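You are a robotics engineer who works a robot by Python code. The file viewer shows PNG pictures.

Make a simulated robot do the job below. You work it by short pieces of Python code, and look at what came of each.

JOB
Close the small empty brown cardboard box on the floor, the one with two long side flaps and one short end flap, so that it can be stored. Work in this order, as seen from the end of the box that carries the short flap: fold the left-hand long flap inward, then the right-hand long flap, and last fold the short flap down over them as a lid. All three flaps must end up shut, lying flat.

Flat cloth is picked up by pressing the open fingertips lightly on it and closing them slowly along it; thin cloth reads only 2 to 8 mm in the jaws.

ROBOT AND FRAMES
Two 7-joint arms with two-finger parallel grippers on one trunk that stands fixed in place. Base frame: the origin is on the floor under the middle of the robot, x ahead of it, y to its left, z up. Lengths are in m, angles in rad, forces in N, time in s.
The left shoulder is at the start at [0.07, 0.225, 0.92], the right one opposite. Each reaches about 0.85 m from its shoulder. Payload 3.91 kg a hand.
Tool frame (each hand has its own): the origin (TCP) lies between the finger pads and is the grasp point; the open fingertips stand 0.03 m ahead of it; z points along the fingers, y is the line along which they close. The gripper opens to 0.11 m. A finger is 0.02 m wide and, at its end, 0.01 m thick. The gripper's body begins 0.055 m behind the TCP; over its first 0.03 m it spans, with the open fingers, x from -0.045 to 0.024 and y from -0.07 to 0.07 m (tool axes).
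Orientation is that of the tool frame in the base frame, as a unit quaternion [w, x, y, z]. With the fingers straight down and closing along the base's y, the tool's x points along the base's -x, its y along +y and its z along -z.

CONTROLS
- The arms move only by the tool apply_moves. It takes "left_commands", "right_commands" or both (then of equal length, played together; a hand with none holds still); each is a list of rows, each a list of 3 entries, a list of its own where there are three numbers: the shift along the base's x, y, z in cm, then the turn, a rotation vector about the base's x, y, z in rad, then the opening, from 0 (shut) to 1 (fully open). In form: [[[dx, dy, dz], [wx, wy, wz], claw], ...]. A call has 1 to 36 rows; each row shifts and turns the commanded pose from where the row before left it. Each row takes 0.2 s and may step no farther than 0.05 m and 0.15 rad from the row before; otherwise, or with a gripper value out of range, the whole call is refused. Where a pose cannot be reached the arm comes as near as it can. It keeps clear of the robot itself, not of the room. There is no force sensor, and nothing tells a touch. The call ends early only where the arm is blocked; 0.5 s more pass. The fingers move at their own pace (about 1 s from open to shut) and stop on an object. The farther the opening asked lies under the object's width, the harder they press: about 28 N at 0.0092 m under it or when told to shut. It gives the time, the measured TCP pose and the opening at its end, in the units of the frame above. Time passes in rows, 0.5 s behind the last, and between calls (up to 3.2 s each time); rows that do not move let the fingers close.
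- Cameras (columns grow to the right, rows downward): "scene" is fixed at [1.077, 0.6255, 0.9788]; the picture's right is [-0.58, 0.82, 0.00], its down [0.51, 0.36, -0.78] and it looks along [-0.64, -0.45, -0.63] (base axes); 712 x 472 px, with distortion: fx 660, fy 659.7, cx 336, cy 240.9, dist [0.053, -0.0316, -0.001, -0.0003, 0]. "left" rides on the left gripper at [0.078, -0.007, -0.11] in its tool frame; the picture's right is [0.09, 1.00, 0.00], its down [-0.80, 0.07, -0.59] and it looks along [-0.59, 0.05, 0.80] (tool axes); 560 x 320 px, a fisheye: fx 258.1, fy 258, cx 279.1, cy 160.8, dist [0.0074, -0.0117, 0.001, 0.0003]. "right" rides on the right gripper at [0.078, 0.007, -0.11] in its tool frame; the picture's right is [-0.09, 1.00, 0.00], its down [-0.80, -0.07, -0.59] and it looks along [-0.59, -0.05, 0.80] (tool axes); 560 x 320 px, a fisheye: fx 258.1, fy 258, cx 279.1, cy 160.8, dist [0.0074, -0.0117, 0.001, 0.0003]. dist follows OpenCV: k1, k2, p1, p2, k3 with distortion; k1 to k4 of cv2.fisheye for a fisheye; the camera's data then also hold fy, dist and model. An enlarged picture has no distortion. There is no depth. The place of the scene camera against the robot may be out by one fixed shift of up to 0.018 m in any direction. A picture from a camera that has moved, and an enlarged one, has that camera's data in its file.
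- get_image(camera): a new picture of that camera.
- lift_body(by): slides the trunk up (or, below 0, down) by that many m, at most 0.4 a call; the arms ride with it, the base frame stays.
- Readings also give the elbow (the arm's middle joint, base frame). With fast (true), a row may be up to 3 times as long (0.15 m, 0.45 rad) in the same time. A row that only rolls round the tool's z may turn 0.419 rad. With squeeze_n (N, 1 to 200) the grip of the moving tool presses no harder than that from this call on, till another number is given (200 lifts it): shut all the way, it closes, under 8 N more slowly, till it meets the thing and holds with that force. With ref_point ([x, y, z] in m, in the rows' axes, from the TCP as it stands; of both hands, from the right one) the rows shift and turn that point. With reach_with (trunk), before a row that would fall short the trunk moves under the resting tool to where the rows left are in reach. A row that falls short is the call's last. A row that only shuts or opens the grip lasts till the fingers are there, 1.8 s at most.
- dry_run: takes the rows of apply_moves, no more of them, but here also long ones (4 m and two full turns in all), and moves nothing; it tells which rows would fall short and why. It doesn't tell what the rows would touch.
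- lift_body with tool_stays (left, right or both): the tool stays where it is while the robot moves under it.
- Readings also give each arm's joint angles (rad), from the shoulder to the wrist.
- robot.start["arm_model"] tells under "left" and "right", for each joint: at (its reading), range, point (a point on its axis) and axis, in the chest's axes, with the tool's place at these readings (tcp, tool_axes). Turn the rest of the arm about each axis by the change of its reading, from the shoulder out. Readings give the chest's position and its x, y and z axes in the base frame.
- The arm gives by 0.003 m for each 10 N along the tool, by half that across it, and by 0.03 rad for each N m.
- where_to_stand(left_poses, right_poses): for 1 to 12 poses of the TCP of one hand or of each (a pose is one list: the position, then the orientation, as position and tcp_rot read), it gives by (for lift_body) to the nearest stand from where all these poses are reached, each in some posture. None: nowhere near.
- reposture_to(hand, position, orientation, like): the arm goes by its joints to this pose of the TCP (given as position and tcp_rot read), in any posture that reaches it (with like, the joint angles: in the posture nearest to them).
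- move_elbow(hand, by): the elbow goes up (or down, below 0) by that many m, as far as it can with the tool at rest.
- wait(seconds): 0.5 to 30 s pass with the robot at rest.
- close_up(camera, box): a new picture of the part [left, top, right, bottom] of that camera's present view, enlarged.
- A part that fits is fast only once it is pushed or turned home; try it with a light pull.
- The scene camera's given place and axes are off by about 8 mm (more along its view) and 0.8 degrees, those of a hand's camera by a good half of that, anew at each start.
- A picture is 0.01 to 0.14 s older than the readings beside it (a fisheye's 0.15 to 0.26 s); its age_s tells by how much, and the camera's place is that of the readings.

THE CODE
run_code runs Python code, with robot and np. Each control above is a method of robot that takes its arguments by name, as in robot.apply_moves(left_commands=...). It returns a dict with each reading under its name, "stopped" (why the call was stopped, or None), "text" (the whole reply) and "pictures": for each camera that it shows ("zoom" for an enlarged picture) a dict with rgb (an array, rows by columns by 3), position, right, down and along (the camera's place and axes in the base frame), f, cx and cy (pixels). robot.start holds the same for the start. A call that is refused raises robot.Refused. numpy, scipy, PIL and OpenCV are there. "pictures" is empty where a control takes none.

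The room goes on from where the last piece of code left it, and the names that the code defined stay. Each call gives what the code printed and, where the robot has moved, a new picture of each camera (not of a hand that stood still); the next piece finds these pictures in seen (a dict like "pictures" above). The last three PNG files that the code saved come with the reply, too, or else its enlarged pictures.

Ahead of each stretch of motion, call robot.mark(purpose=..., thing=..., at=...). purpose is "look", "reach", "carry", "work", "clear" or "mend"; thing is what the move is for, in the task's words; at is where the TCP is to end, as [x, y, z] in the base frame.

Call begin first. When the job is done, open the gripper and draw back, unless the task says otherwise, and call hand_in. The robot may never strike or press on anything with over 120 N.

Request:
begin()

```text
The code runs in /workdir/runs/start0.
clock: 0.0
left_position: [0.3869, 0.3259, 0.4354]
left_tcp_rot: [-0.001, 0.0, 1.0, 0.001]
left_gripper_width: 0.1097
left_joint angles: [-0.148, -0.066, 0.351, 1.801, -0.155, -1.639, -0.201]
left_elbow: [0.0427, 0.2128, 0.6227]
right_position: [0.3042, -0.0396, 0.3889]
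right_tcp_rot: [0.0, 0.0, 1.0, -0.001]
right_gripper_width: 0.1101
right_joint angles: [-0.038, 0.164, -0.56, 1.644, -1.178, -1.445, 1.747]
right_elbow: [0.0751, -0.2646, 0.6213]
trunk travel left (down, up): [-0.415, 0.525]
chest position: [0.0019, 0.0015, 0.9208]
chest axes: [[1.0, 0.0, -0.0022], [0.0, 1.0, -0.0006], [0.0022, 0.0006, 1.0]]
at 0 s; pictures: scene, right, left
```

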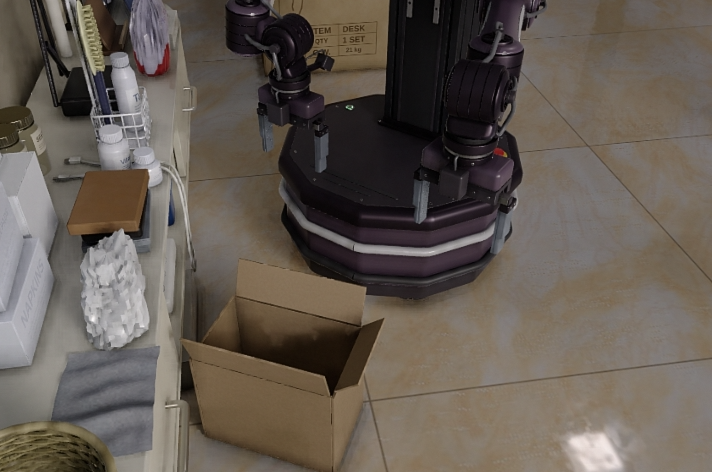

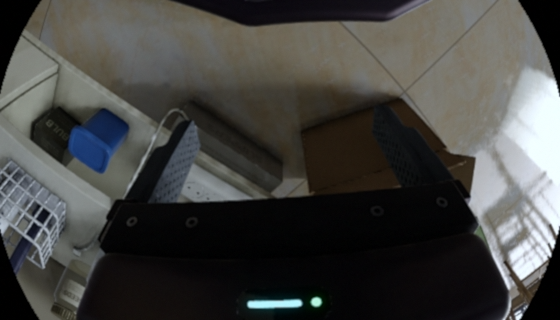

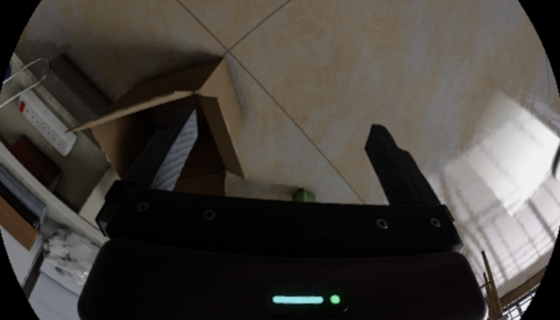

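```python
import numpy as np, cv2
from PIL import Image
s=robot.start
print(s.keys())
for k,v in s['pictures'].items():
    print(k,{a:(b if a!='rgb' else b.shape) for a,b in v.items()})
print(s['arm_model'])
z=robot.close_up(camera='scene',box=[160,240,400,472])
print({a:(b if a!='rgb' else b.shape) for a,b in z['pictures']['zoom'].items()})
print(z['text'])
```

```text
dict_keys(['stopped', 'text', 'clock', 'left_position', 'left_tcp_rot', 'left_gripper_width', 'left_joint angles', 'left_elbow', 'right_position', 'right_tcp_rot', 'right_gripper_width', 'right_joint angles', 'right_elbow', 'trunk travel left (down, up)', 'chest position', 'chest axes', 'pictures', 'arm_model'])
scene {'position': array([1.077 , 0.6255, 0.9788]), 'right': array([-0.578 ,  0.8161,  0.    ]), 'down': array([ 0.5124,  0.3629, -0.7783]), 'along': array([-0.6351, -0.4498, -0.6279]), 'f': 660.0, 'cx': 336.0, 'cy': 240.9, 'fy': 659.7, 'dist': array([ 0.053 , -0.0316, -0.001 , -0.0003,  0.    ]), 'model': 'radial', 'age_s': 0.043, 'rgb': (472, 712, 3)}
right {'position': array([ 0.2268, -0.0338,  0.498 ]), 'right': array([ 0.0885,  0.9961, -0.0011]), 'down': array([ 0.8015, -0.0706,  0.5938]), 'along': array([ 0.5914, -0.0533, -0.8046]), 'f': 258.1, 'cx': 279.1, 'cy': 160.8, 'fy': 258.0, 'dist': array([ 0.0074, -0.0117,  0.001 ,  0.0003]), 'model': 'fisheye', 'age_s': 0.151, 'rgb': (320, 560, 3)}
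left {'position': array([0.3086, 0.3192, 0.5445]), 'right': array([-0.0888,  0.996 , -0.0019]), 'down': array([0.801 , 0.0726, 0.5942]), 'along': array([ 0.5921,  0.0513, -0.8042]), 'f': 258.1, 'cx': 279.1, 'cy': 160.8, 'fy': 258.0, 'dist': array([ 0.0074, -0.0117,  0.001 ,  0.0003]), 'model': 'fisheye', 'age_s': 0.173, 'rgb': (320, 560, 3)}
{'left': {'at': [-0.14818, -0.06632, 0.34994, 1.80083, -0.15586, -1.63869, -0.20036], 'range': [[-1.15192, 2.96706], [-0.40143, 2.56563], [-2.56563, 2.56563], [0.03491, 2.51327], [-1.46608, 1.46608], [-2.00713, 2.00713], [-3.00197, 3.00197]], 'point': [[0.0679, 0.1545, 0.0004], [0.0679, 0.2245, 0.0005], [0.0549, 0.2185, -0.0884], [0.0429, 0.2116, -0.2989], [0.3107, 0.3111, -0.2987], [0.3841, 0.326, -0.2934], [0.3842, 0.326, -0.3484]], 'axis': [[0.0, -1.0, -0.0006], [0.9894, 0.0001, -0.1454], [0.1451, 0.0657, 0.9872], [0.3483, -0.9373, 0.0112], [-0.0699, -0.0141, 0.9975], [0.199, -0.98, 0.0001], [-0.0034, -0.0006, 1.0]], 'slides': [False, False, False, False, False, False, False], 'tcp': [0.3847, 0.3261, -0.4834], 'tool_axes': [[-1.0, 0.0, -0.0034], [0.0, 1.0, 0.0006], [0.0034, 0.0006, -1.0]]}, 'right': {'at': [-0.03892, 0.16424, -0.56077, 1.64445, -1.17862, -1.44461, 1.74742], 'range': [[-1.15192, 2.96706], [-0.40143, 2.56563], [-2.56563, 2.56563], [0.03491, 2.51327], [-1.46608, 1.46608], [-2.00713, 2.00713], [-3.00197, 3.00197]], 'point': [[0.0679, -0.1555, 0.0002], [0.0679, -0.2255, 0.0002], [0.0647, -0.2402, -0.0885], [0.0739, -0.2639, -0.2979], [0.3148, -0.1138, -0.3305], [0.3018, -0.0405, -0.34], [0.302, -0.0405, -0.395]], 'axis': [[0.0, -1.0, -0.0006], [-0.9993, 0.0, 0.0367], [-0.0362, -0.1628, -0.986], [0.5366, -0.8355, 0.1183], [0.0259, -0.1238, -0.992], [0.9845, 0.1755, 0.0038], [0.0039, 0.0002, -1.0]], 'slides': [False, False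, False, False, False, False, False], 'tcp': [0.3025, -0.0405, -0.53], 'tool_axes': [[-1.0, 0.0002, -0.0039], [0.0002, 1.0, 0.0002], [0.0039, 0.0002, -1.0]]}}
{'position': array([1.077 , 0.6255, 0.9788]), 'right': array([-0.578 ,  0.8161,  0.    ]), 'down': array([ 0.5124,  0.3629, -0.7783]), 'along': array([-0.6351, -0.4498, -0.6279]), 'f': 1356.6, 'cx': 470.3, 'cy': 1.8, 'age_s': 0.043, 'rgb': (475, 712, 3)}
2.06 times; it has an f, cx and cy of its own
at 0 s; pictures: 002_zoom.png
```

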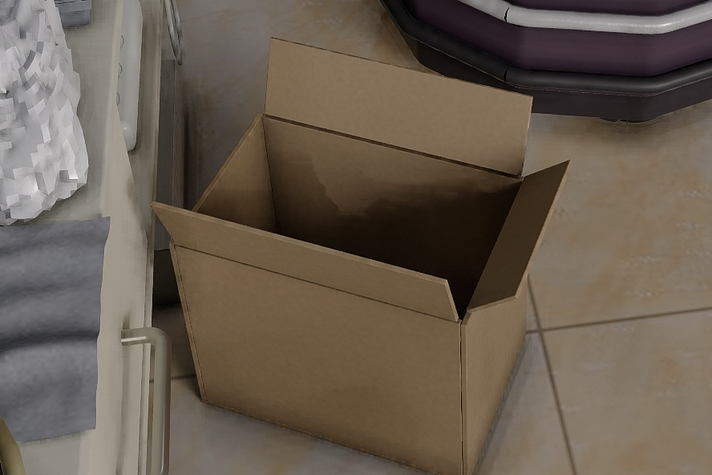

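```python
Z={}
def zoom(cam,box,name):
    z=robot.close_up(camera=cam,box=box)['pictures']['zoom']
    Z[name]=z
    Image.fromarray(z['rgb']).save(name+'.png')
    print(name,{a:(b if a!='rgb' else b.shape) for a,b in z.items()})
    return z
zoom('scene',[170,245,290,375],'a')
zoom('scene',[290,270,410,410],'b')
zoom('scene',[170,340,400,472],'c')
```

```text
a {'position': array([1.077 , 0.6255, 0.9788]), 'right': array([-0.578 ,  0.8161,  0.    ]), 'down': array([ 0.5124,  0.3629, -0.7783]), 'along': array([-0.6351, -0.4498, -0.6279]), 'f': 2413.3, 'cx': 742.3, 'cy': -15.3, 'age_s': 0.043, 'rgb': (475, 712, 3)}
b {'position': array([1.077 , 0.6255, 0.9788]), 'right': array([-0.578 ,  0.8161,  0.    ]), 'down': array([ 0.5124,  0.3629, -0.7783]), 'along': array([-0.6351, -0.4498, -0.6279]), 'f': 2244.1, 'cx': 308.4, 'cy': -99.1, 'age_s': 0.043, 'rgb': (475, 712, 3)}
c {'position': array([1.077 , 0.6255, 0.9788]), 'right': array([-0.578 ,  0.8161,  0.    ]), 'down': array([ 0.5124,  0.3629, -0.7783]), 'along': array([-0.6351, -0.4498, -0.6279]), 'f': 2050.0, 'cx': 513.5, 'cy': -273.4, 'age_s': 0.043, 'rgb': (475, 712, 3)}
at 0 s; pictures: a.png, b.png, c.png
```

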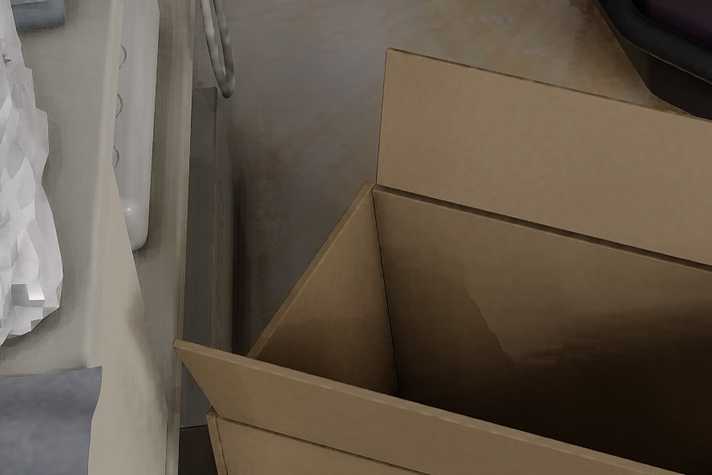

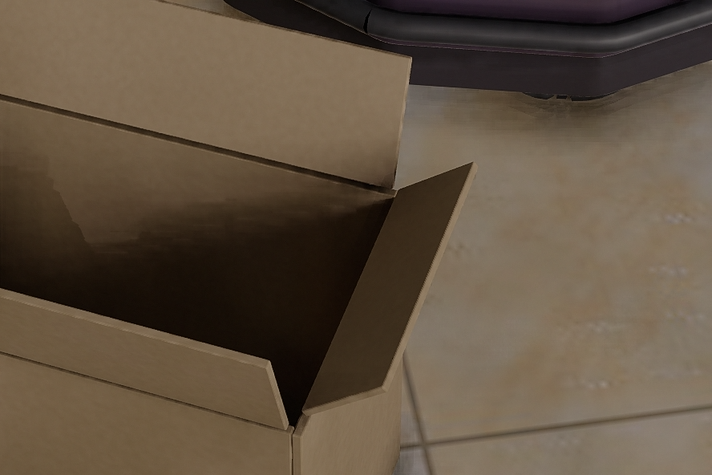

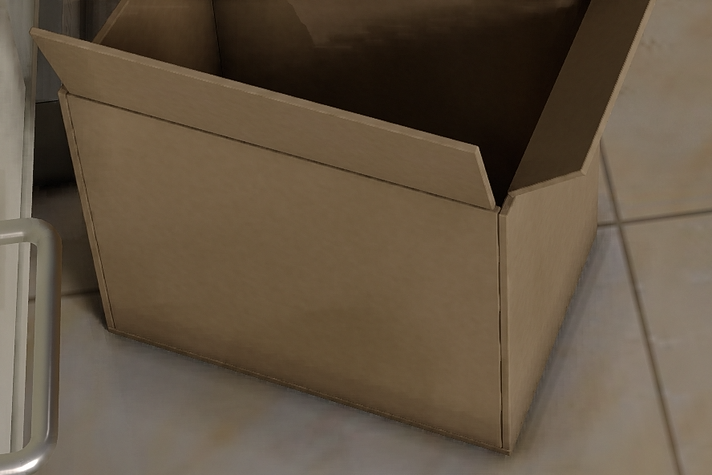

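```python
zoom('left',[50,30,270,210],'l')
zoom('right',[280,80,490,210],'r')
for n in 'lr':
    im=Z[n]['rgb'].astype(float)/255
    Image.fromarray((np.clip(im*1.8,0,1)**0.8*255).astype(np.uint8)).save(n+'.png')
```

```text
l {'position': array([0.3086, 0.3192, 0.5445]), 'right': array([-0.0888,  0.996 , -0.0019]), 'down': array([0.801 , 0.0726, 0.5942]), 'along': array([ 0.5921,  0.0513, -0.8042]), 'f': 400.7, 'cx': 574.0, 'cy': 389.8, 'age_s': 0.173, 'rgb': (560, 560, 3)}
r {'position': array([ 0.2268, -0.0338,  0.498 ]), 'right': array([ 0.0885,  0.9961, -0.0011]), 'down': array([ 0.8015, -0.0706,  0.5938]), 'along': array([ 0.5914, -0.0533, -0.8046]), 'f': 501.9, 'cx': -2.0, 'cy': 324.0, 'age_s': 0.151, 'rgb': (560, 560, 3)}
at 0 s; pictures: l.png, r.png
```

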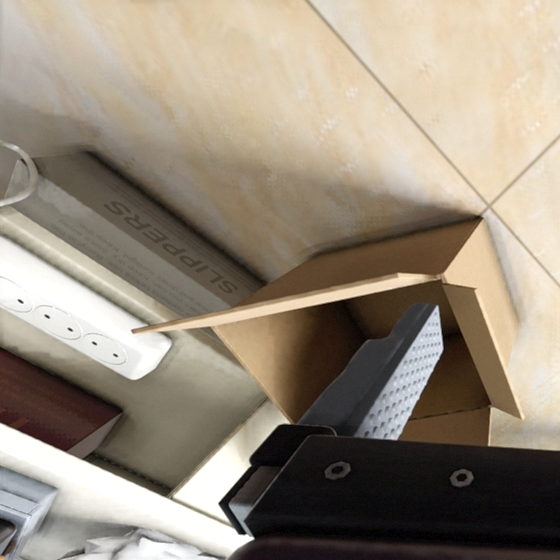

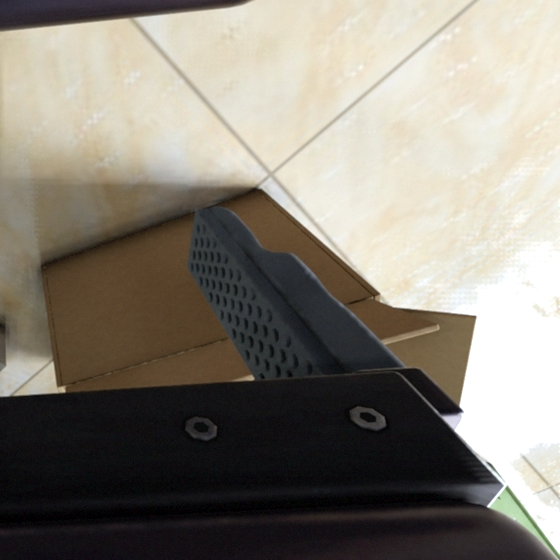

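```python
from scipy.optimize import least_squares
from scipy.spatial.transform import Rotation as R
def proj(cam,P,dp=np.zeros(3),dr=np.zeros(3)):
    P=np.atleast_2d(P)
    M=np.array([cam['right'],cam['down'],cam['along']])
    M=M@R.from_rotvec(dr).as_matrix().T
    q=(P-cam['position']-dp)@M.T
    if cam.get('model')=='fisheye':
        r=np.hypot(q[:,0],q[:,1]);th=np.arctan2(r,q[:,2]);k=cam['dist']
        td=th*(1+k[0]*th**2+k[1]*th**4+k[2]*th**6+k[3]*th**8)
        return np.c_[cam['cx']+cam['f']*td*q[:,0]/r,cam['cy']+cam['fy']*td*q[:,1]/r]
    x=q[:,0]/q[:,2];y=q[:,1]/q[:,2]
    if cam.get('model')=='radial':
        k1,k2,p1,p2,k3=cam['dist'];r2=x*x+y*y;g=1+k1*r2+k2*r2**2+k3*r2**3
        x,y=x*g+2*p1*x*y+p2*(r2+2*x*x),y*g+p1*(r2+2*y*y)+2*p2*x*y
    return np.c_[cam['cx']+cam['f']*x,cam['cy']+cam.get('fy',cam['f'])*y]
def pts(p):
    cx,cy,yaw,L,W,H,fl,fs,an,af,as_=p[:11]
    u=np.array([np.cos(yaw),np.sin(yaw),0]);v=np.array([-np.sin(yaw),np.cos(yaw),0]);z=np.array([0,0,1.])
    c=np.array([cx,cy,0])
    # u toward short flap; v toward robot (near)
    d={}
    for n,(a,b) in dict(A=(-1,1),B=(1,1),C=(1,-1),D=(-1,-1)).items():
        d[n+'0']=c+a*L/2*u+b*W/2*v; d[n+'1']=d[n+'0']+H*z
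    g=0.004
    for n,sg in (('A',1),('B',-1)): d['n'+n]=d[n+'1']+sg*g*u+fl*(np.sin(an)*v+np.cos(an)*z)-0.0015*v
    for n,sg in (('D',1),('C',-1)): d['f'+n]=d[n+'1']+sg*g*u+fl*(-np.sin(af)*v+np.cos(af)*z)+0.0015*v
    for n,sg in (('B',-1),('C',1)): d['s'+n]=d[n+'1']+sg*g*v+fs*(np.sin(as_)*u+np.cos(as_)*z)-0.0015*u+0.004*z
    return d
obs=[('a','A1',368,183),('a','nA',387,49),('a','D1',208,415),('a','fD',176,343),
('b','B1',397,191),('b','nB',411,57),('b','sB',474,162),('b','sC',385,388),('b','fC',268,361),('b','C1',299,432),
('c','D0',108,329),('c','C0',510,455),('c','D1',61,92),('c','C1',505,212),('c','fD',33,30),('c','fC',478,147),
('l','B0',482,216),('l','B1',443,277),('l','nB',400,274),('l','nA',132,331),('l','sB',475,288),('l','sC',523,418),('l','C1',491,406),
('r','B0',260,188),('r','A0',42,265),('r','A1',58,387),('r','B1',378,296),('r','nB',438,328),('r','sB',475,316)]
grp=dict(a=0,b=0,c=0,l=1,r=2)
def res(p):
    d=pts(p);r=[]
    for c,n,x,y in obs:
        e=p[11+6*grp[c]:17+6*grp[c]]
        r+=list((proj(Z[c],d[n],e[:3],e[3:])[0]-[x,y])/(3 if grp[c]==0 else 2))
    for i,(a,b) in enumerate([(0.008,0.01),(0.003,0.006),(0.003,0.006)]):
        e=p[11+6*i:17+6*i]; r+=list(e[:3]/a)+list(e[3:]/b)
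    return np.array(r)
p0=np.r_[0.55,0.1,2.0,0.25,0.18,0.18,0.09,0.09,0.3,0.3,0.5,np.zeros(18)]
f=least_squares(res,p0);P=f.x
np.set_printoptions(precision=4,suppress=True,linewidth=150)
print(P[:11],np.degrees(P[[2,8,9,10]]));print(P[11:].reshape(3,6))
for o,r in zip(obs,f.fun[:2*len(obs)].reshape(-1,2)):print(o,r)
for k,v in pts(P).items():print(k,v)
print(np.sqrt(np.diag(np.linalg.inv(f.jac.T@f.jac)))[:11])
```

```text
[0.5511 0.1238 1.8612 0.2338 0.1505 0.2005 0.0689 0.0503 0.3959 0.3053 0.8683] [106.6417  22.6858  17.4935  49.7514]
[[ 0.0074 -0.0032  0.0007 -0.0099  0.0031  0.0038]
 [-0.0018 -0.0004  0.0006  0.0026 -0.0003  0.002 ]
 [ 0.0008  0.0008 -0.0019 -0.0016 -0.0008 -0.0016]]
('a', 'A1', 368, 183) [-0.5336  0.1586]
('a', 'nA', 387, 49) [-1.0388  0.1074]
('a', 'D1', 208, 415) [ 0.9817 -0.3858]
('a', 'fD', 176, 343) [-0.9571 -0.7744]
('b', 'B1', 397, 191) [1.075  0.2617]
('b', 'nB', 411, 57) [-0.2313  0.4945]
('b', 'sB', 474, 162) [ 0.3973 -0.4301]
('b', 'sC', 385, 388) [-0.5297  1.1119]
('b', 'fC', 268, 361) [1.0977 0.411 ]
('b', 'C1', 299, 432) [-0.4745 -0.1416]
('c', 'D0', 108, 329) [1.7587 0.8781]
('c', 'C0', 510, 455) [-0.9641 -1.2023]
('c', 'D1', 61, 92) [ 0.3785 -0.2869]
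('c', 'C1', 505, 212) [-0.4625 -0.2082]
('c', 'fD', 33, 30) [-0.9959 -0.3374]
('c', 'fC', 478, 147) [0.5342 0.3436]
('l', 'B0', 482, 216) [0.4002 1.0141]
('l', 'B1', 443, 277) [-0.8239 -1.0619]
('l', 'nB', 400, 274) [-0.4903  0.4169]
('l', 'nA', 132, 331) [-0.0037 -0.2997]
('l', 'sB', 475, 288) [-0.2871 -0.3566]
('l', 'sC', 523, 418) [-0.1158  0.672 ]
('l', 'C1', 491, 406) [ 1.9114 -0.2803]
('r', 'B0', 260, 188) [-0.6534  0.6859]
('r', 'A0', 42, 265) [ 0.1863 -0.8269]
('r', 'A1', 58, 387) [ 0.6966 -0.0264]
('r', 'B1', 378, 296) [-0.4838  0.7058]
('r', 'nB', 438, 328) [ 0.0612 -0.6494]
('r', 'sB', 475, 316) [0.2468 0.0637]
A0 [ 0.5125 -0.0098  0.    ]
A1 [ 0.5125 -0.0098  0.2005]
B0 [0.4456 0.2142 0.    ]
B1 [0.4456 0.2142 0.2005]
C0 [0.5898 0.2573 0.    ]
C1 [0.5898 0.2573 0.2005]
D0 [0.6567 0.0333 0.    ]
D1 [0.6567 0.0333 0.2005]
nA [ 0.4873 -0.0131  0.2641]
nB [0.4227 0.2032 0.2641]
fD [0.674  0.0427 0.2663]
fC [0.6093 0.259  0.2663]
sB [0.4388 0.2507 0.237 ]
sC [0.5754 0.2915 0.237 ]
[0.0028 0.0027 0.0053 0.0012 0.0013 0.0016 0.0011 0.001  0.0156 0.0148 0.0213]
at 0 s; pictures: none, as the robot has not moved
```

```python
E={'scene':P[11:17],'left':P[17:23],'right':P[23:29]}
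def ray(cam,px,e=np.zeros(6)):
    M=np.array([cam['right'],cam['down'],cam['along']])@R.from_rotvec(e[3:]).as_matrix().T
    p=np.array([[px]],float)
    K=np.array([[cam['f'],0,cam['cx']],[0,cam.get('fy',cam['f']),cam['cy']],[0,0,1]])
    if cam.get('model')=='fisheye':
        x=(px[0]-cam['cx'])/cam['f'];y=(px[1]-cam['cy'])/cam['fy'];td=np.hypot(x,y);th=td;k=cam['dist']
        for _ in range(20): th=td/(1+k[0]*th**2+k[1]*th**4+k[2]*th**6+k[3]*th**8)
        q=np.array([np.sin(th)*x/td,np.sin(th)*y/td,np.cos(th)])
    elif cam.get('model')=='radial':
        q=np.r_[cv2.undistortPoints(p,K,cam['dist'])[0,0],1]
    else: q=np.array([(px[0]-cam['cx'])/cam['f'],(px[1]-cam['cy'])/cam['f'],1])
    d=M.T@q
    return cam['position']+e[:3],d/np.linalg.norm(d)
def atz(cam,px,z,e=np.zeros(6)):
    o,d=ray(cam,px,e);return o+d*(z-o[2])/d[2]
def tri(rs):
    A=np.zeros((3,3));b=np.zeros(3)
    for o,d in rs:
        M=np.eye(3)-np.outer(d,d);A+=M;b+=M@o
    x=np.linalg.solve(A,b)
    return x,[np.linalg.norm(np.cross(x-o,d)) for o,d in rs]
for n in ('left','right'):
    im=s['pictures'][n]['rgb'].astype(float)/255
    Image.fromarray((np.clip(im*1.5,0,1)**0.8*255).astype(np.uint8)).resize((1400,800),Image.LANCZOS).save(n+'.png')
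Image.fromarray(s['pictures']['scene']['rgb']).resize((1424,944),Image.LANCZOS).save('scene.png')
yaw=P[2];u=np.array([np.cos(yaw),np.sin(yaw),0]);v=np.array([-np.sin(yaw),np.cos(yaw),0]);ez=np.array([0,0,1.]);c0=np.array([P[0],P[1],0])
def quat(Rm):
    q=R.from_matrix(Rm).as_quat();return [q[3],q[0],q[1],q[2]]
R0=np.array([[-1,0,0],[0,1,0],[0,0,-1.]])
Rb=R.from_rotvec([0,0,yaw-np.pi/2]).as_matrix()@R0
for tilt in (0,0.2,0.35):
    Rt=R.from_rotvec(-tilt*u).as_matrix()@Rb
    poses=[list(c0+0.02*u-0.125*v+0.33*ez)+quat(Rt),list(c0+0.02*u-0.125*v+0.27*ez)+quat(Rt),list(c0+0.02*u-0.02*v+0.235*ez)+quat(Rt)]
    print(tilt,Rt[:,2],robot.where_to_stand(left_poses=poses)['text'])
```

```text
0 [ 0.  0. -1.] by: -0.4
0.2 [ 0.1903  0.0569 -0.9801] by: -0.4
0.35 [ 0.3285  0.0982 -0.9394] by: -0.4
at 0 s; pictures: scene, left.png, right.png, scene.png
```

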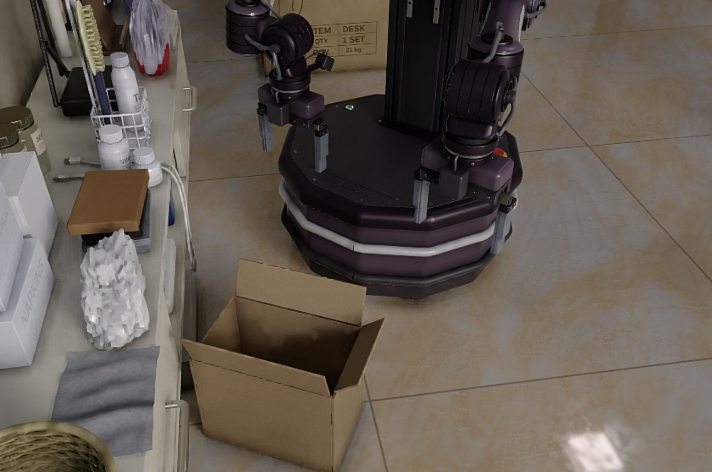

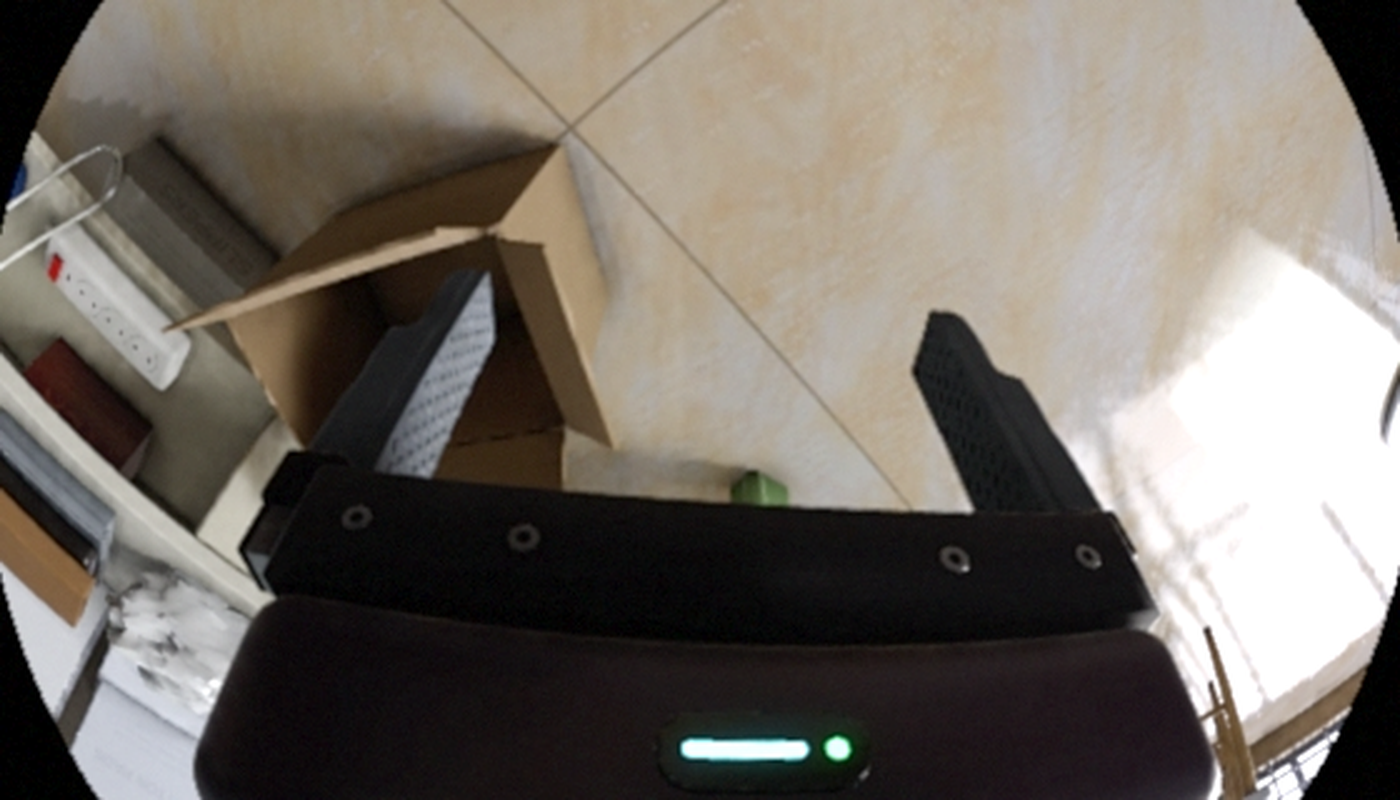

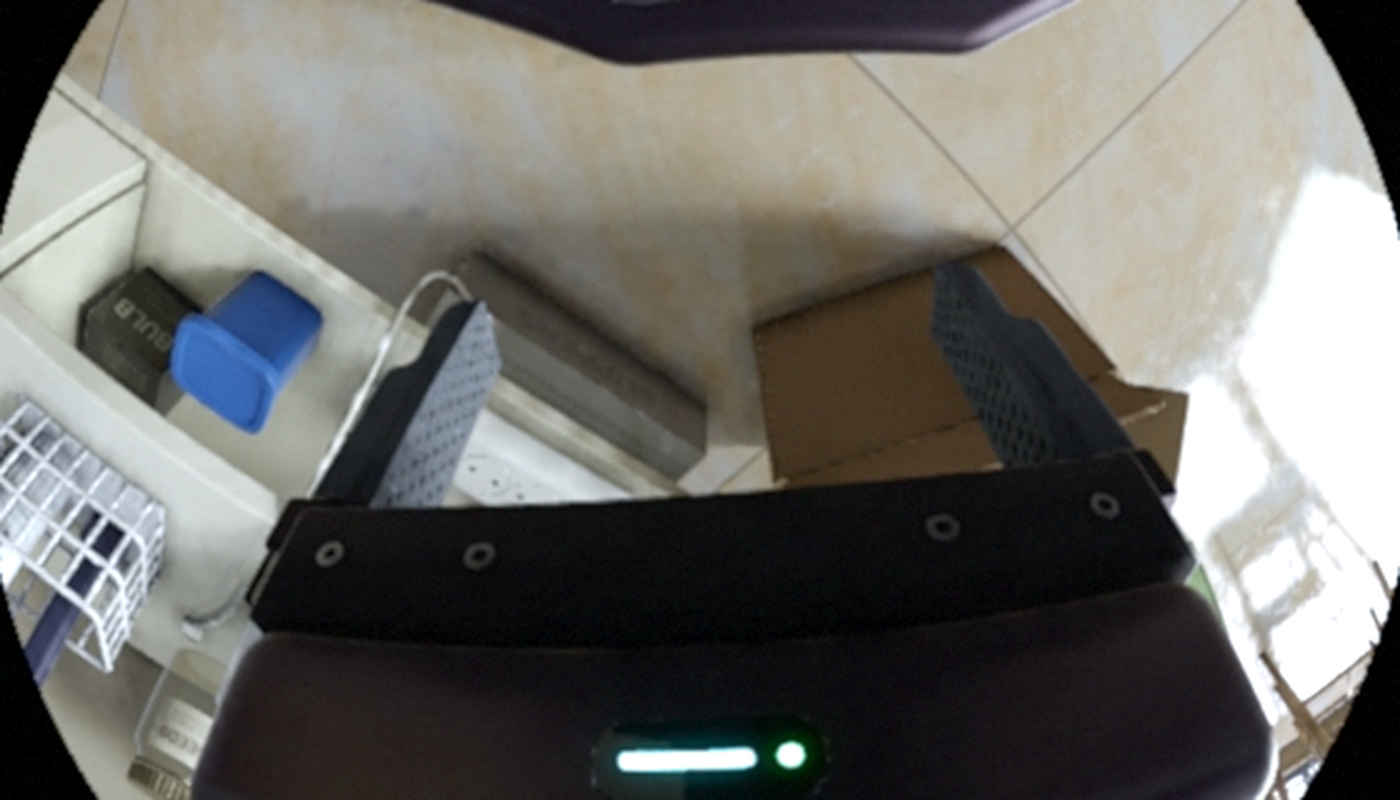

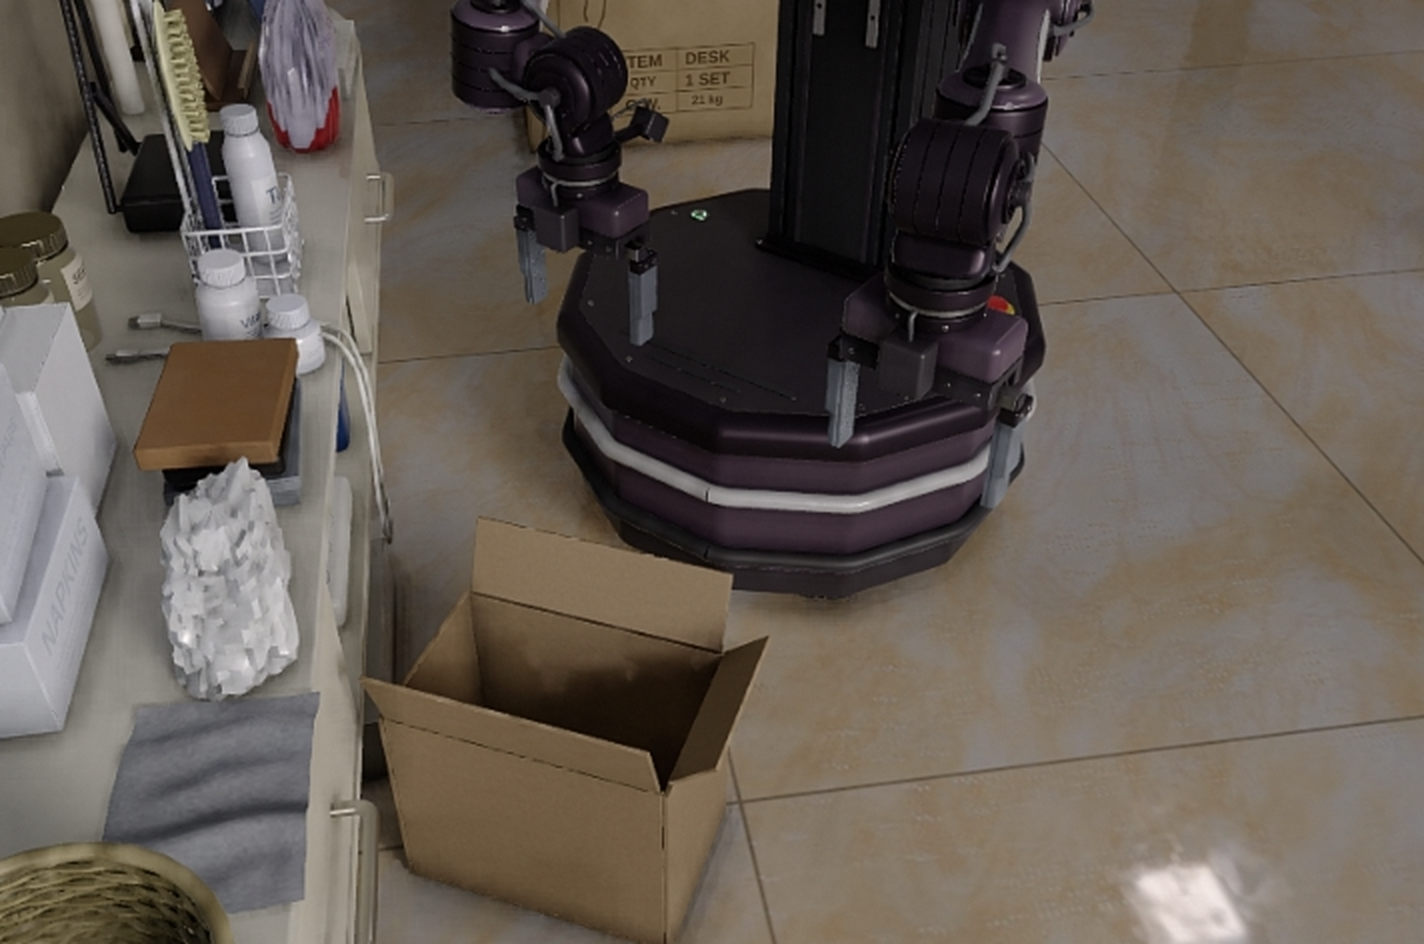

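```python
sp=s['pictures']
print('book corner',tri([ray(sp['scene'],(140,231),E['scene']),ray(sp['left'],(82/2.5,622/2.5),E['left'])]))
print('strip end',tri([ray(sp['scene'],(170,312),E['scene']),ray(sp['left'],(165/2.5,385/2.5),E['left'])]))
print('blue',tri([ray(sp['scene'],(174,222),E['scene']),ray(sp['right'],(318/2.5,325/2.5),E['right'])]))
print('cable',tri([ray(sp['scene'],(195,268),E['scene']),ray(sp['right'],(450/2.5,275/2.5),E['right']),ray(sp['left'],(115/2.5,155/2.5),E['left'])]))
for zt in (0.35,0.4,0.45):
    print(zt,[atz(sp['scene'],p,zt,E['scene'])[:2] for p in [(176,20),(168,220),(158,350),(150,460)]],[atz(sp['left'],p,zt,E['left'])[:2] for p in [(4,146),(104,238)]],[atz(sp['right'],p,zt,E['right'])[:2] for p in [(4,119),(108,198)]])
am=s['arm_model']
def fk(h,q,chest):
    m=am[h];T=np.eye(4);out=[]
    for i in range(7):
        a=np.array(m['axis'][i]);a/=np.linalg.norm(a);p=np.array(m['point'][i])
        out.append((T@np.r_[p,1])[:3]+chest)
        Ti=np.eye(4);Ti[:3,:3]=R.from_rotvec(a*(q[i]-m['at'][i])).as_matrix();Ti[:3,3]=p-Ti[:3,:3]@p
        T=T@Ti
    return (T@np.r_[m['tcp'],1])[:3]+chest,T[:3,:3]@np.array(m['tool_axes']).T,np.array(out)
def ik(h,p,Rm,chest,q0,w=0.002):
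    rg=np.array(am[h]['range'])
    def r(q):
        a,b,_=fk(h,q,chest);return np.r_[a-p,0.2*R.from_matrix(b@Rm.T).as_rotvec(),w*(q-q0)]
    f=least_squares(r,np.clip(q0,rg[:,0]+.03,rg[:,1]-.03),bounds=(rg[:,0]+.02,rg[:,1]-.02));return f.x,np.linalg.norm(f.fun[:6])
for h in ('left','right'):
    q=np.array(am[h]['at']);p=np.array(s[h+'_position'])
    for dz in np.arange(0,-0.41,-0.1):
        ch=np.array([0.002,0.0015,0.92+dz]);q,e=ik(h,p,R0,ch,q);print(h,round(dz,2),q,round(e,4),fk(h,q,ch)[2][3])
for dz in (-0.2,-0.25,-0.3,-0.35,-0.4):
  for tilt in (0,0.2,0.35):
    Rt=R.from_rotvec(-tilt*u).as_matrix()@Rb;ch=np.array([0.002,0.0015,0.92+dz])
    q,e=ik('left',c0+0.02*u-0.115*v+0.27*ez,Rt,ch,np.array([0.8,0,0,0.8,0,-1.6,0]));print(dz,tilt,q,round(e,4))
```

```text
book corner (array([ 0.6276, -0.0618,  0.4043]), [np.float64(0.012206722931613297), np.float64(0.012206722931613382)])
strip end (array([ 0.5863, -0.0992,  0.1892]), [np.float64(0.01607803738562479), np.float64(0.016078037385624865)])
blue (array([ 0.3866, -0.2995,  0.1599]), [np.float64(0.004056642556629239), np.float64(0.004056642556629217)])
cable (array([ 0.4049, -0.2351,  0.0758]), [np.float64(0.0018574828617282828), np.float64(0.0021652448595111647), np.float64(0.0028917607724435346)])
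0.35 [array([-0.0772, -0.7283]), array([ 0.5515, -0.0928]), array([0.7519, 0.1027]), array([0.8655, 0.2149])] [array([ 0.4603, -0.0834]), array([0.6283, 0.068 ])] [array([ 0.2573, -0.3191]), array([ 0.3649, -0.2106])]
0.4 [array([ 0.015, -0.621]), array([ 0.5938, -0.036 ]), array([0.7783, 0.144 ]), array([0.8829, 0.2472])] [array([0.421 , 0.0197]), array([0.5459, 0.1323])] [array([ 0.2471, -0.2212]), array([ 0.3179, -0.1498])]
0.45 [array([ 0.1073, -0.5138]), array([0.6361, 0.0208]), array([0.8047, 0.1852]), array([0.9003, 0.2796])] [array([0.3816, 0.1228]), array([0.4635, 0.1965])] [array([ 0.2369, -0.1233]), array([ 0.2709, -0.0891])]
left 0.0 [-0.1479 -0.0644  0.3438  1.7966 -0.1542 -1.6388 -0.1956] 0.0 [0.045  0.2136 0.6211]
left -0.1 [-0.0856 -0.0859  0.3611  2.0294 -0.1449 -1.9245 -0.2316] 0.0 [0.0636 0.2074 0.5204]
left -0.2 [-0.1019 -0.0328  0.3043  2.2624 -0.0013 -1.9871 -0.305 ] 0.0395 [0.059  0.2223 0.42  ]
left -0.3 [-0.0793 -0.0255  0.3048  2.4552 -0.0008 -1.9871 -0.3054] 0.0902 [0.0658 0.2245 0.3198]
left -0.4 [ 0.0753  0.0227  0.3051  2.4933 -0.0013 -1.9871 -0.3054] 0.1434 [0.1121 0.239  0.223 ]
right 0.0 [-0.0392  0.163  -0.5577  1.6401 -1.1805 -1.4436  1.7456] 0.0 [ 0.0758 -0.2621  0.6221]
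right -0.1 [-0.303  -0.2043 -0.2624  1.9654 -1.0787 -1.8759  1.257 ] 0.0 [ 0.0017 -0.1579  0.535 ]
right -0.2 [-0.1748  0.1245 -0.6492  2.2625 -0.0154 -1.9871  0.6732] 0.0147 [ 0.0342 -0.2491  0.4228]
right -0.3 [-0.1828  0.1418 -0.6545  2.4933  0.001  -1.9871  0.6668] 0.0649 [ 0.0319 -0.2542  0.3235]
right -0.4 [-0.0416  0.0333 -0.6671  2.4933  0.002  -1.9871  0.6666] 0.1251 [ 0.0738 -0.2215  0.2196]
-0.2 0 [ 0.8295 -0.0868 -0.0456  0.5853  0.1589 -1.4181  0.2282] 0.0
-0.2 0.2 [ 0.6369 -0.0667 -0.147   0.8832  0.2263 -1.3385  0.226 ] 0.0
-0.2 0.35 [ 0.5335 -0.0422 -0.219   1.0216  0.2842 -1.2344  0.2287] 0.0
-0.25 0 [ 0.7921 -0.0765 -0.0774  0.7869  0.1777 -1.5843  0.2215] 0.0
-0.25 0.2 [ 0.6328 -0.044  -0.1762  1.0328  0.2264 -1.4845  0.2374] 0.0
-0.25 0.35 [ 0.5392 -0.0094 -0.2521  1.1613  0.2807 -1.3791  0.247 ] 0.0
-0.3 0 [ 0.799  -0.0648 -0.0986  0.9157  0.1775 -1.721   0.2299] 0.0
-0.3 0.2 [ 0.6563 -0.025  -0.1936  1.1407  0.2129 -1.6152  0.2562] 0.0
-0.3 0.35 [ 0.5689  0.018  -0.2711  1.2663  0.2596 -1.5114  0.2741] 0.0
-0.35 0 [ 0.8334 -0.0559 -0.1103  1.0008  0.1698 -1.8405  0.242 ] 0.0
-0.35 0.2 [ 0.7011 -0.0127 -0.2002  1.2161  0.1929 -1.7342  0.2751] 0.0
-0.35 0.35 [ 0.6176  0.0349 -0.2759  1.3422  0.2283 -1.6332  0.3009] 0.0
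-0.4 0 [ 0.8889 -0.0506 -0.1152  1.0517  0.1597 -1.9468  0.2533] 0.0
-0.4 0.2 [ 0.7637 -0.0074 -0.199   1.2632  0.1718 -1.8428  0.2903] 0.0
-0.4 0.35 [ 0.6826  0.041  -0.2703  1.3915  0.1951 -1.7454  0.3215] 0.0
at 0 s; pictures: none, as the robot has not moved
```

```python
def Rtool(t,roll=0.):  # t: fingertips away from the robot; roll: fingertips toward -u
    return R.from_rotvec(-roll*v*-1).as_matrix()@R.from_rotvec(-t*u).as_matrix()@Rb
print(Rtool(0,0.3)[:,2],-u)
for name,p,Rm in [('far',c0+0.025*u-0.115*v+0.27*ez,Rtool(0.3)),('farhi',c0+0.025*u-0.115*v+0.40*ez,Rtool(0.3)),('mid',c0+0.025*u-0.03*v+0.235*ez,Rtool(0.1)),('mid hi',c0+0.025*u-0.03*v+0.45*ez,Rtool(0.1))]:
    print(name,p,robot.where_to_stand(left_poses=[list(p)+quat(Rm)])['text'])
    d=(p-np.array(s['left_position']))*100;w=R.from_matrix(Rm@R0.T).as_rotvec()
    print(robot.dry_run(left_commands=[[list(d),list(w),1]])['text'])
for name,p,Rm in [('near',c0-0.03*u+0.12*v+0.27*ez,Rtool(0.1)),('nearflat',c0-0.03*u+0.03*v+0.235*ez,Rtool(0.1))]:
    print(name,p,robot.where_to_stand(right_poses=[list(p)+quat(Rm)])['text'])
    for dz in (-0.2,-0.25,-0.3):
        ch=np.array([0.002,0.0015,0.92+dz]);q,e=ik('right',p,Rm,ch,np.array(am['right']['at']));print(dz,q,round(e,4),fk('right',q,ch)[2][3:6].ravel())
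for p in ([0.37,-0.01,0.36],[0.39,0.0,0.35]):
  for dz in (-0.2,-0.25,-0.3):
        ch=np.array([0.002,0.0015,0.92+dz]);q,e=ik('right',np.array(p),Rtool(0.15),ch,np.array(am['right']['at']));print(p,dz,q,round(e,4),fk('right',q,ch)[2][3:6].ravel())
```

```text
[ 0.0846 -0.2831 -0.9553] [ 0.2864 -0.9581 -0.    ]
far [0.6542 0.1807 0.27  ] by: -0.4
left hand would fall short: row 1 (row 1: the arm is stretched; short by 0.061 m and 0.07 rad; the last pose is in reach with the trunk moved by -0.2 m; with reach_with the robot looks for a place from which the rows are in reach)
farhi [0.6542 0.1807 0.4   ] by: -0.3
every row is in reach
mid [0.5727 0.1563 0.235 ] by: -0.3
left hand would fall short: row 1 (row 1: joint 4 at its end (1 is at the shoulder); short by 0.045 m and 0.035 rad; the last pose is in reach with the trunk moved by -0.15 m; with reach_with the robot looks for a place from which the rows are in reach)
mid hi [0.5727 0.1563 0.45  ] by: -0.1
every row is in reach
near [0.4448 0.0607 0.27  ] by: -0.2
-0.2 [ 0.3775 -0.171  -0.507   1.2489 -1.2344 -1.5526  1.4782] 0.0 [ 0.1951 -0.1633  0.4537  0.4412 -0.0183  0.4597  0.4266  0.0553  0.4591]
-0.25 [ 0.2663 -0.3277 -0.3198  1.4023 -1.1747 -1.8136  1.2556] 0.0 [ 0.163  -0.1214  0.4034  0.4266 -0.017   0.4388  0.4266  0.0553  0.459 ]
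-0.3 [ 0.2199 -0.3814 -0.3356  1.5618 -0.9019 -1.9395  0.976 ] 0.0001 [ 0.1491 -0.1061  0.3553  0.4083 -0.0107  0.4282  0.4266  0.0553  0.459 ]
nearflat [0.531  0.0864 0.235 ] by: -0.2
-0.2 [ 0.7176 -0.2198 -0.6959  0.7094 -0.8019 -1.2013  1.1725] 0.0001 [ 0.2726 -0.146   0.5123  0.5027  0.0107  0.4483  0.5128  0.081   0.4241]
-0.25 [ 0.7005 -0.2343 -0.562   0.8435 -0.9837 -1.3708  1.2769] 0.0001 [ 0.2698 -0.1439  0.4604  0.5112  0.0071  0.4368  0.5128  0.081   0.4241]
-0.3 [ 0.6738 -0.3101 -0.3705  0.9425 -1.1222 -1.5871  1.3099] 0.0001 [ 0.2618 -0.1254  0.4108  0.5152  0.0061  0.4209  0.5128  0.081   0.424 ]
[0.37, -0.01, 0.36] -0.2 [-0.1366 -0.333  -0.2723  1.9685 -1.0784 -1.9645  0.9413] 0.0001 [ 0.0513 -0.1207  0.4385  0.3243 -0.0821  0.5133  0.3428 -0.0181  0.5478]
[0.37, -0.01, 0.36] -0.25 [ 0.02   -0.0014 -0.6297  2.1172 -0.0943 -1.9871  0.4235] 0.0022 [ 0.0927 -0.2116  0.3707  0.295  -0.0624  0.5065  0.3415 -0.0192  0.5465]
[0.37, -0.01, 0.36] -0.3 [ 0.048   0.0252 -0.6562  2.2196 -0.0082 -1.9871  0.3752] 0.0272 [ 0.1008 -0.2192  0.3212  0.2824 -0.0695  0.4832  0.3271 -0.0314  0.5299]
[0.39, 0.0, 0.35] -0.2 [-0.0553 -0.329  -0.2615  1.8627 -1.1087 -1.9339  0.9984] 0.0001 [ 0.0742 -0.122   0.4374  0.3475 -0.0742  0.5058  0.3628 -0.0081  0.5378]
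[0.39, 0.0, 0.35] -0.25 [-0.0089 -0.1956 -0.4577  2.0073 -0.5208 -1.9871  0.6285] 0.0002 [ 0.0859 -0.1569  0.3776  0.326  -0.0612  0.4994  0.3627 -0.0082  0.5377]
[0.39, 0.0, 0.35] -0.3 [ 0.1053 -0.0205 -0.645   2.118  -0.0103 -1.9871  0.3657] 0.0206 [ 0.1179 -0.2057  0.324   0.3052 -0.0559  0.4794  0.3513 -0.0176  0.5245]
at 0 s; pictures: scene
```

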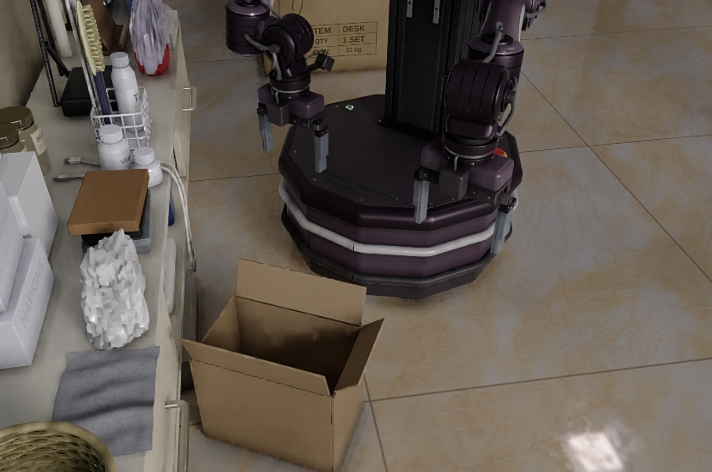

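```python
from scipy.spatial.transform import Slerp
def q2R(q): return R.from_quat([q[1],q[2],q[3],q[0]]).as_matrix()
cmd={h:[np.array(s[h+'_position']),R0.copy(),1.0] for h in ('left','right')}
last=s
def rows_from(h,poses):
    p,Rm,g=cmd[h];out=[]
    for p2,R2,g2 in poses:
        out.append([[float(x) for x in (p2-p)*100],[float(x) for x in R.from_matrix(R2@Rm.T).as_rotvec()],float(g2)]);p,Rm=p2,R2
    return out
def bez(h,ctrl,R2,g2,n,start=None):
    p,Rm,g=start or cmd[h];C=[p]+[np.array(c,float) for c in ctrl];sl=Slerp([0,1],R.from_matrix([Rm,R2]));out=[]
    for i in range(1,n+1):
        t=i/n;t=0.4*t+0.6*(3*t*t-2*t**3);Q=C
        while len(Q)>1:Q=[(1-t)*a+t*b for a,b in zip(Q[:-1],Q[1:])]
        out.append((Q[0],sl(t).as_matrix(),g2))
    return out
def tobox(p): p=np.array(p)-c0; return np.array([p@u,p@v,p[2]])
def report(r):
    global last; last=r
    print('stopped',r['stopped'],'clock',r['clock'],'chest',r['chest position'])
    for h in ('left','right'):
        print(h,np.array(r[h+'_position']),'box',tobox(r[h+'_position']),'err',np.array(r[h+'_position'])-cmd[h][0],R.from_matrix(q2R(r[h+'_tcp_rot'])@cmd[h][1].T).as_rotvec(),r[h+'_gripper_width'],r[h+'_joint angles'],r[h+'_elbow'])
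def go(left=None,right=None,dry=False,**kw):
    a={}
    if left:a['left_commands']=rows_from('left',left)
    if right:a['right_commands']=rows_from('right',right)
    t=robot.dry_run(**a)['text']
    if dry or 'every row is in reach' not in t or 'fall short' in t:
        print('DRY',t);return None
    r=robot.apply_moves(**a,**kw)
    if left:cmd['left']=list(left[-1])
    if right:cmd['right']=list(right[-1])
    report(r);return r
pl=c0+0.028*u-0.085*v+0.385*ez; pr=np.array([0.40,0.01,0.33])
Lp=bez('left',[pl],Rtool(0.3),0,10);Rp=bez('right',[pr],Rtool(0.15),0,10)
robot.mark(purpose='reach',thing='left-hand long flap of the box',at=[float(x) for x in pl])
r=go(Lp,Rp)
if r and not r['stopped']:
    dz=0.71-r['chest position'][2];print(dz)
    r=robot.lift_body(by=dz,tool_stays='both');report(r);print(r['text'])
```

```text
stopped None clock 3.2 chest [0.0038, -0.0004, 0.9194]
left [0.6242 0.1762 0.3861] box [ 0.0293 -0.085   0.3861] err [-0.0004  0.0013  0.0011] [0.0019 0.0019 0.0043] 0.0 [0.478, -0.049, -0.192, 0.881, 0.206, -1.086, 0.297] [0.2229, 0.2068, 0.6613]
right [0.3965 0.0074 0.3289] box [-0.0672  0.1815  0.3289] err [-0.0035 -0.0026 -0.0011] [-0.0035 -0.0023  0.0013] 0.0 [0.396, 0.209, -1.07, 1.246, -0.702, -1.035, 1.407] [0.1929, -0.2714, 0.6509]
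-0.20940000000000003
stopped None clock 5.8 chest [0.0029, 0.0007, 0.7982]
left [0.6239 0.1772 0.3868] box [ 0.0303 -0.085   0.3868] err [-0.0007  0.0023  0.0018] [0.0019 0.0019 0.0043] 0.0 [0.45, 0.014, -0.253, 1.283, 0.258, -1.454, 0.271] [0.2193, 0.2204, 0.5368]
right [0.3966 0.0078 0.328 ] box [-0.0669  0.1813  0.328 ] err [-0.0034 -0.0022 -0.002 ] [-0.0035 -0.0023  0.0013] 0.0 [0.215, 0.016, -0.553, 1.531, -1.384, -1.487, 1.646] [0.151, -0.2193, 0.5087]
clock: 5.8
left_position: [0.6239, 0.1772, 0.3868]
left_tcp_rot: [0.147, -0.145, 0.978, 0.023]
left_gripper_width: 0.0
left_joint angles: [0.45, 0.014, -0.253, 1.283, 0.258, -1.454, 0.271]
left_elbow: [0.2193, 0.2204, 0.5368]
right_position: [0.3966, 0.0078, 0.328]
right_tcp_rot: [0.075, -0.145, 0.986, 0.009]
right_gripper_width: 0.0
right_joint angles: [0.215, 0.016, -0.553, 1.531, -1.384, -1.487, 1.646]
right_elbow: [0.151, -0.2193, 0.5087]
right hand out of reach, approached as far as the arm can: row 1
trunk travel left (down, up): [-0.292, 0.648]
chest position: [0.0029, 0.0007, 0.7982]
chest axes: [[1.0, 0.0, -0.0037], [0.0, 1.0, -0.0004], [0.0037, 0.0004, 1.0]]
at 6 s; pictures: scene, right, left
```

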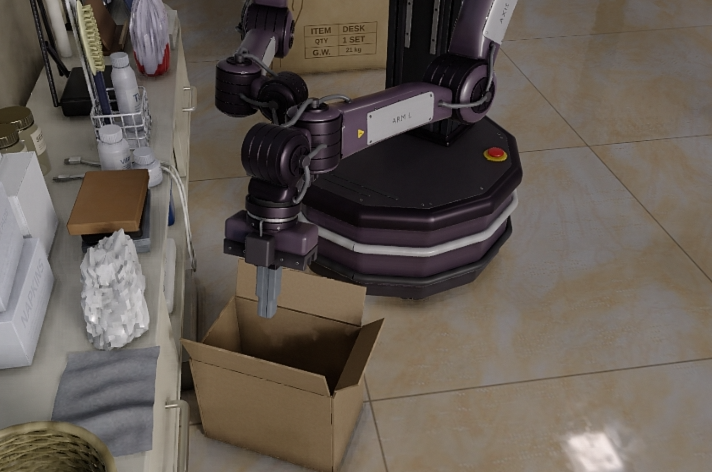

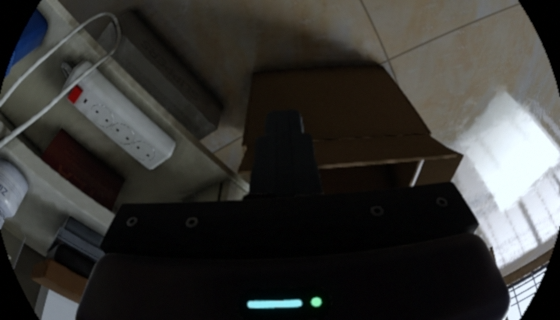

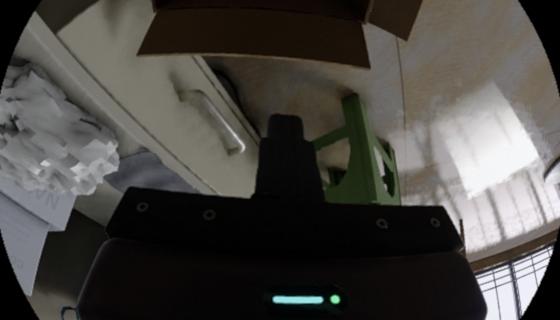

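```python
def bright(a,g=2.0): return (np.clip(a.astype(float)/255*g,0,1)**0.8*255).astype(np.uint8)
def overlay(cam,p,name,e=np.zeros(6),sc=2.5,g=2.0):
    im=cv2.resize(bright(cam['rgb'],g),None,fx=sc,fy=sc,interpolation=cv2.INTER_CUBIC)
    for k,x in pts(p).items():
        q=(proj(cam,x,e[:3],e[3:])[0]+0.5)*sc-0.5
        if np.all(np.abs(q)<5000):
            cv2.circle(im,tuple(int(round(t)) for t in q),3,(255,0,0),-1);cv2.putText(im,k,(int(q[0])+5,int(q[1])-5),0,0.5,(0,255,255),1)
    Image.fromarray(im).save(name)
overlay(seen['left'],P,'left.png',E['left']);overlay(seen['right'],P,'right.png',E['right'],g=3)
print('stool foot',atz(seen['left'],(350,95),0),atz(seen['left'],(312,147),0),atz(sp['left'],(302,190),0))
print('handle',atz(seen['left'],(238,148),0.27),atz(sp['scene'],(186,405),0.27,E['scene']), tri([ray(seen['left'],(238,150),E['left']),ray(sp['scene'],(184,406),E['scene'])]))
z=robot.close_up(camera='scene',box=[210,200,330,330])['pictures']['zoom'];Image.fromarray(bright(z['rgb'],1.5)).save('z.png')
Zf=z
Rl=q2R(last['left_tcp_rot']);pL=np.array(last['left_position'])
for x in (-0.01,0.01):
    for y in (-0.01,0.01): print(x,y,proj(z,pL+Rl@[x,y,0.03],E['scene'][:3],E['scene'][3:]),proj(seen['left'],pL+Rl@[x,y,0.03]))
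```

```text
stool foot [0.8101 0.4173 0.    ] [ 1.0169  0.4223 -0.    ] [0.8078 0.429  0.    ]
handle [0.771  0.1766 0.27  ] [0.755  0.1394 0.27  ] (array([0.7627, 0.1649, 0.2882]), [np.float64(0.01305546221807217), np.float64(0.01305546221807214)])
-0.01 -0.01 [[302.7802 426.9479]] [[263.9325 140.8775]]
-0.01 0.01 [[353.8351 439.2938]] [[294.802  143.2072]]
0.01 -0.01 [[325.3894 403.271 ]] [[265.8128 112.9438]]
0.01 0.01 [[375.5444 415.2305]] [[298.722  115.6072]]
at 6 s; pictures: left.png, right.png, z.png
```

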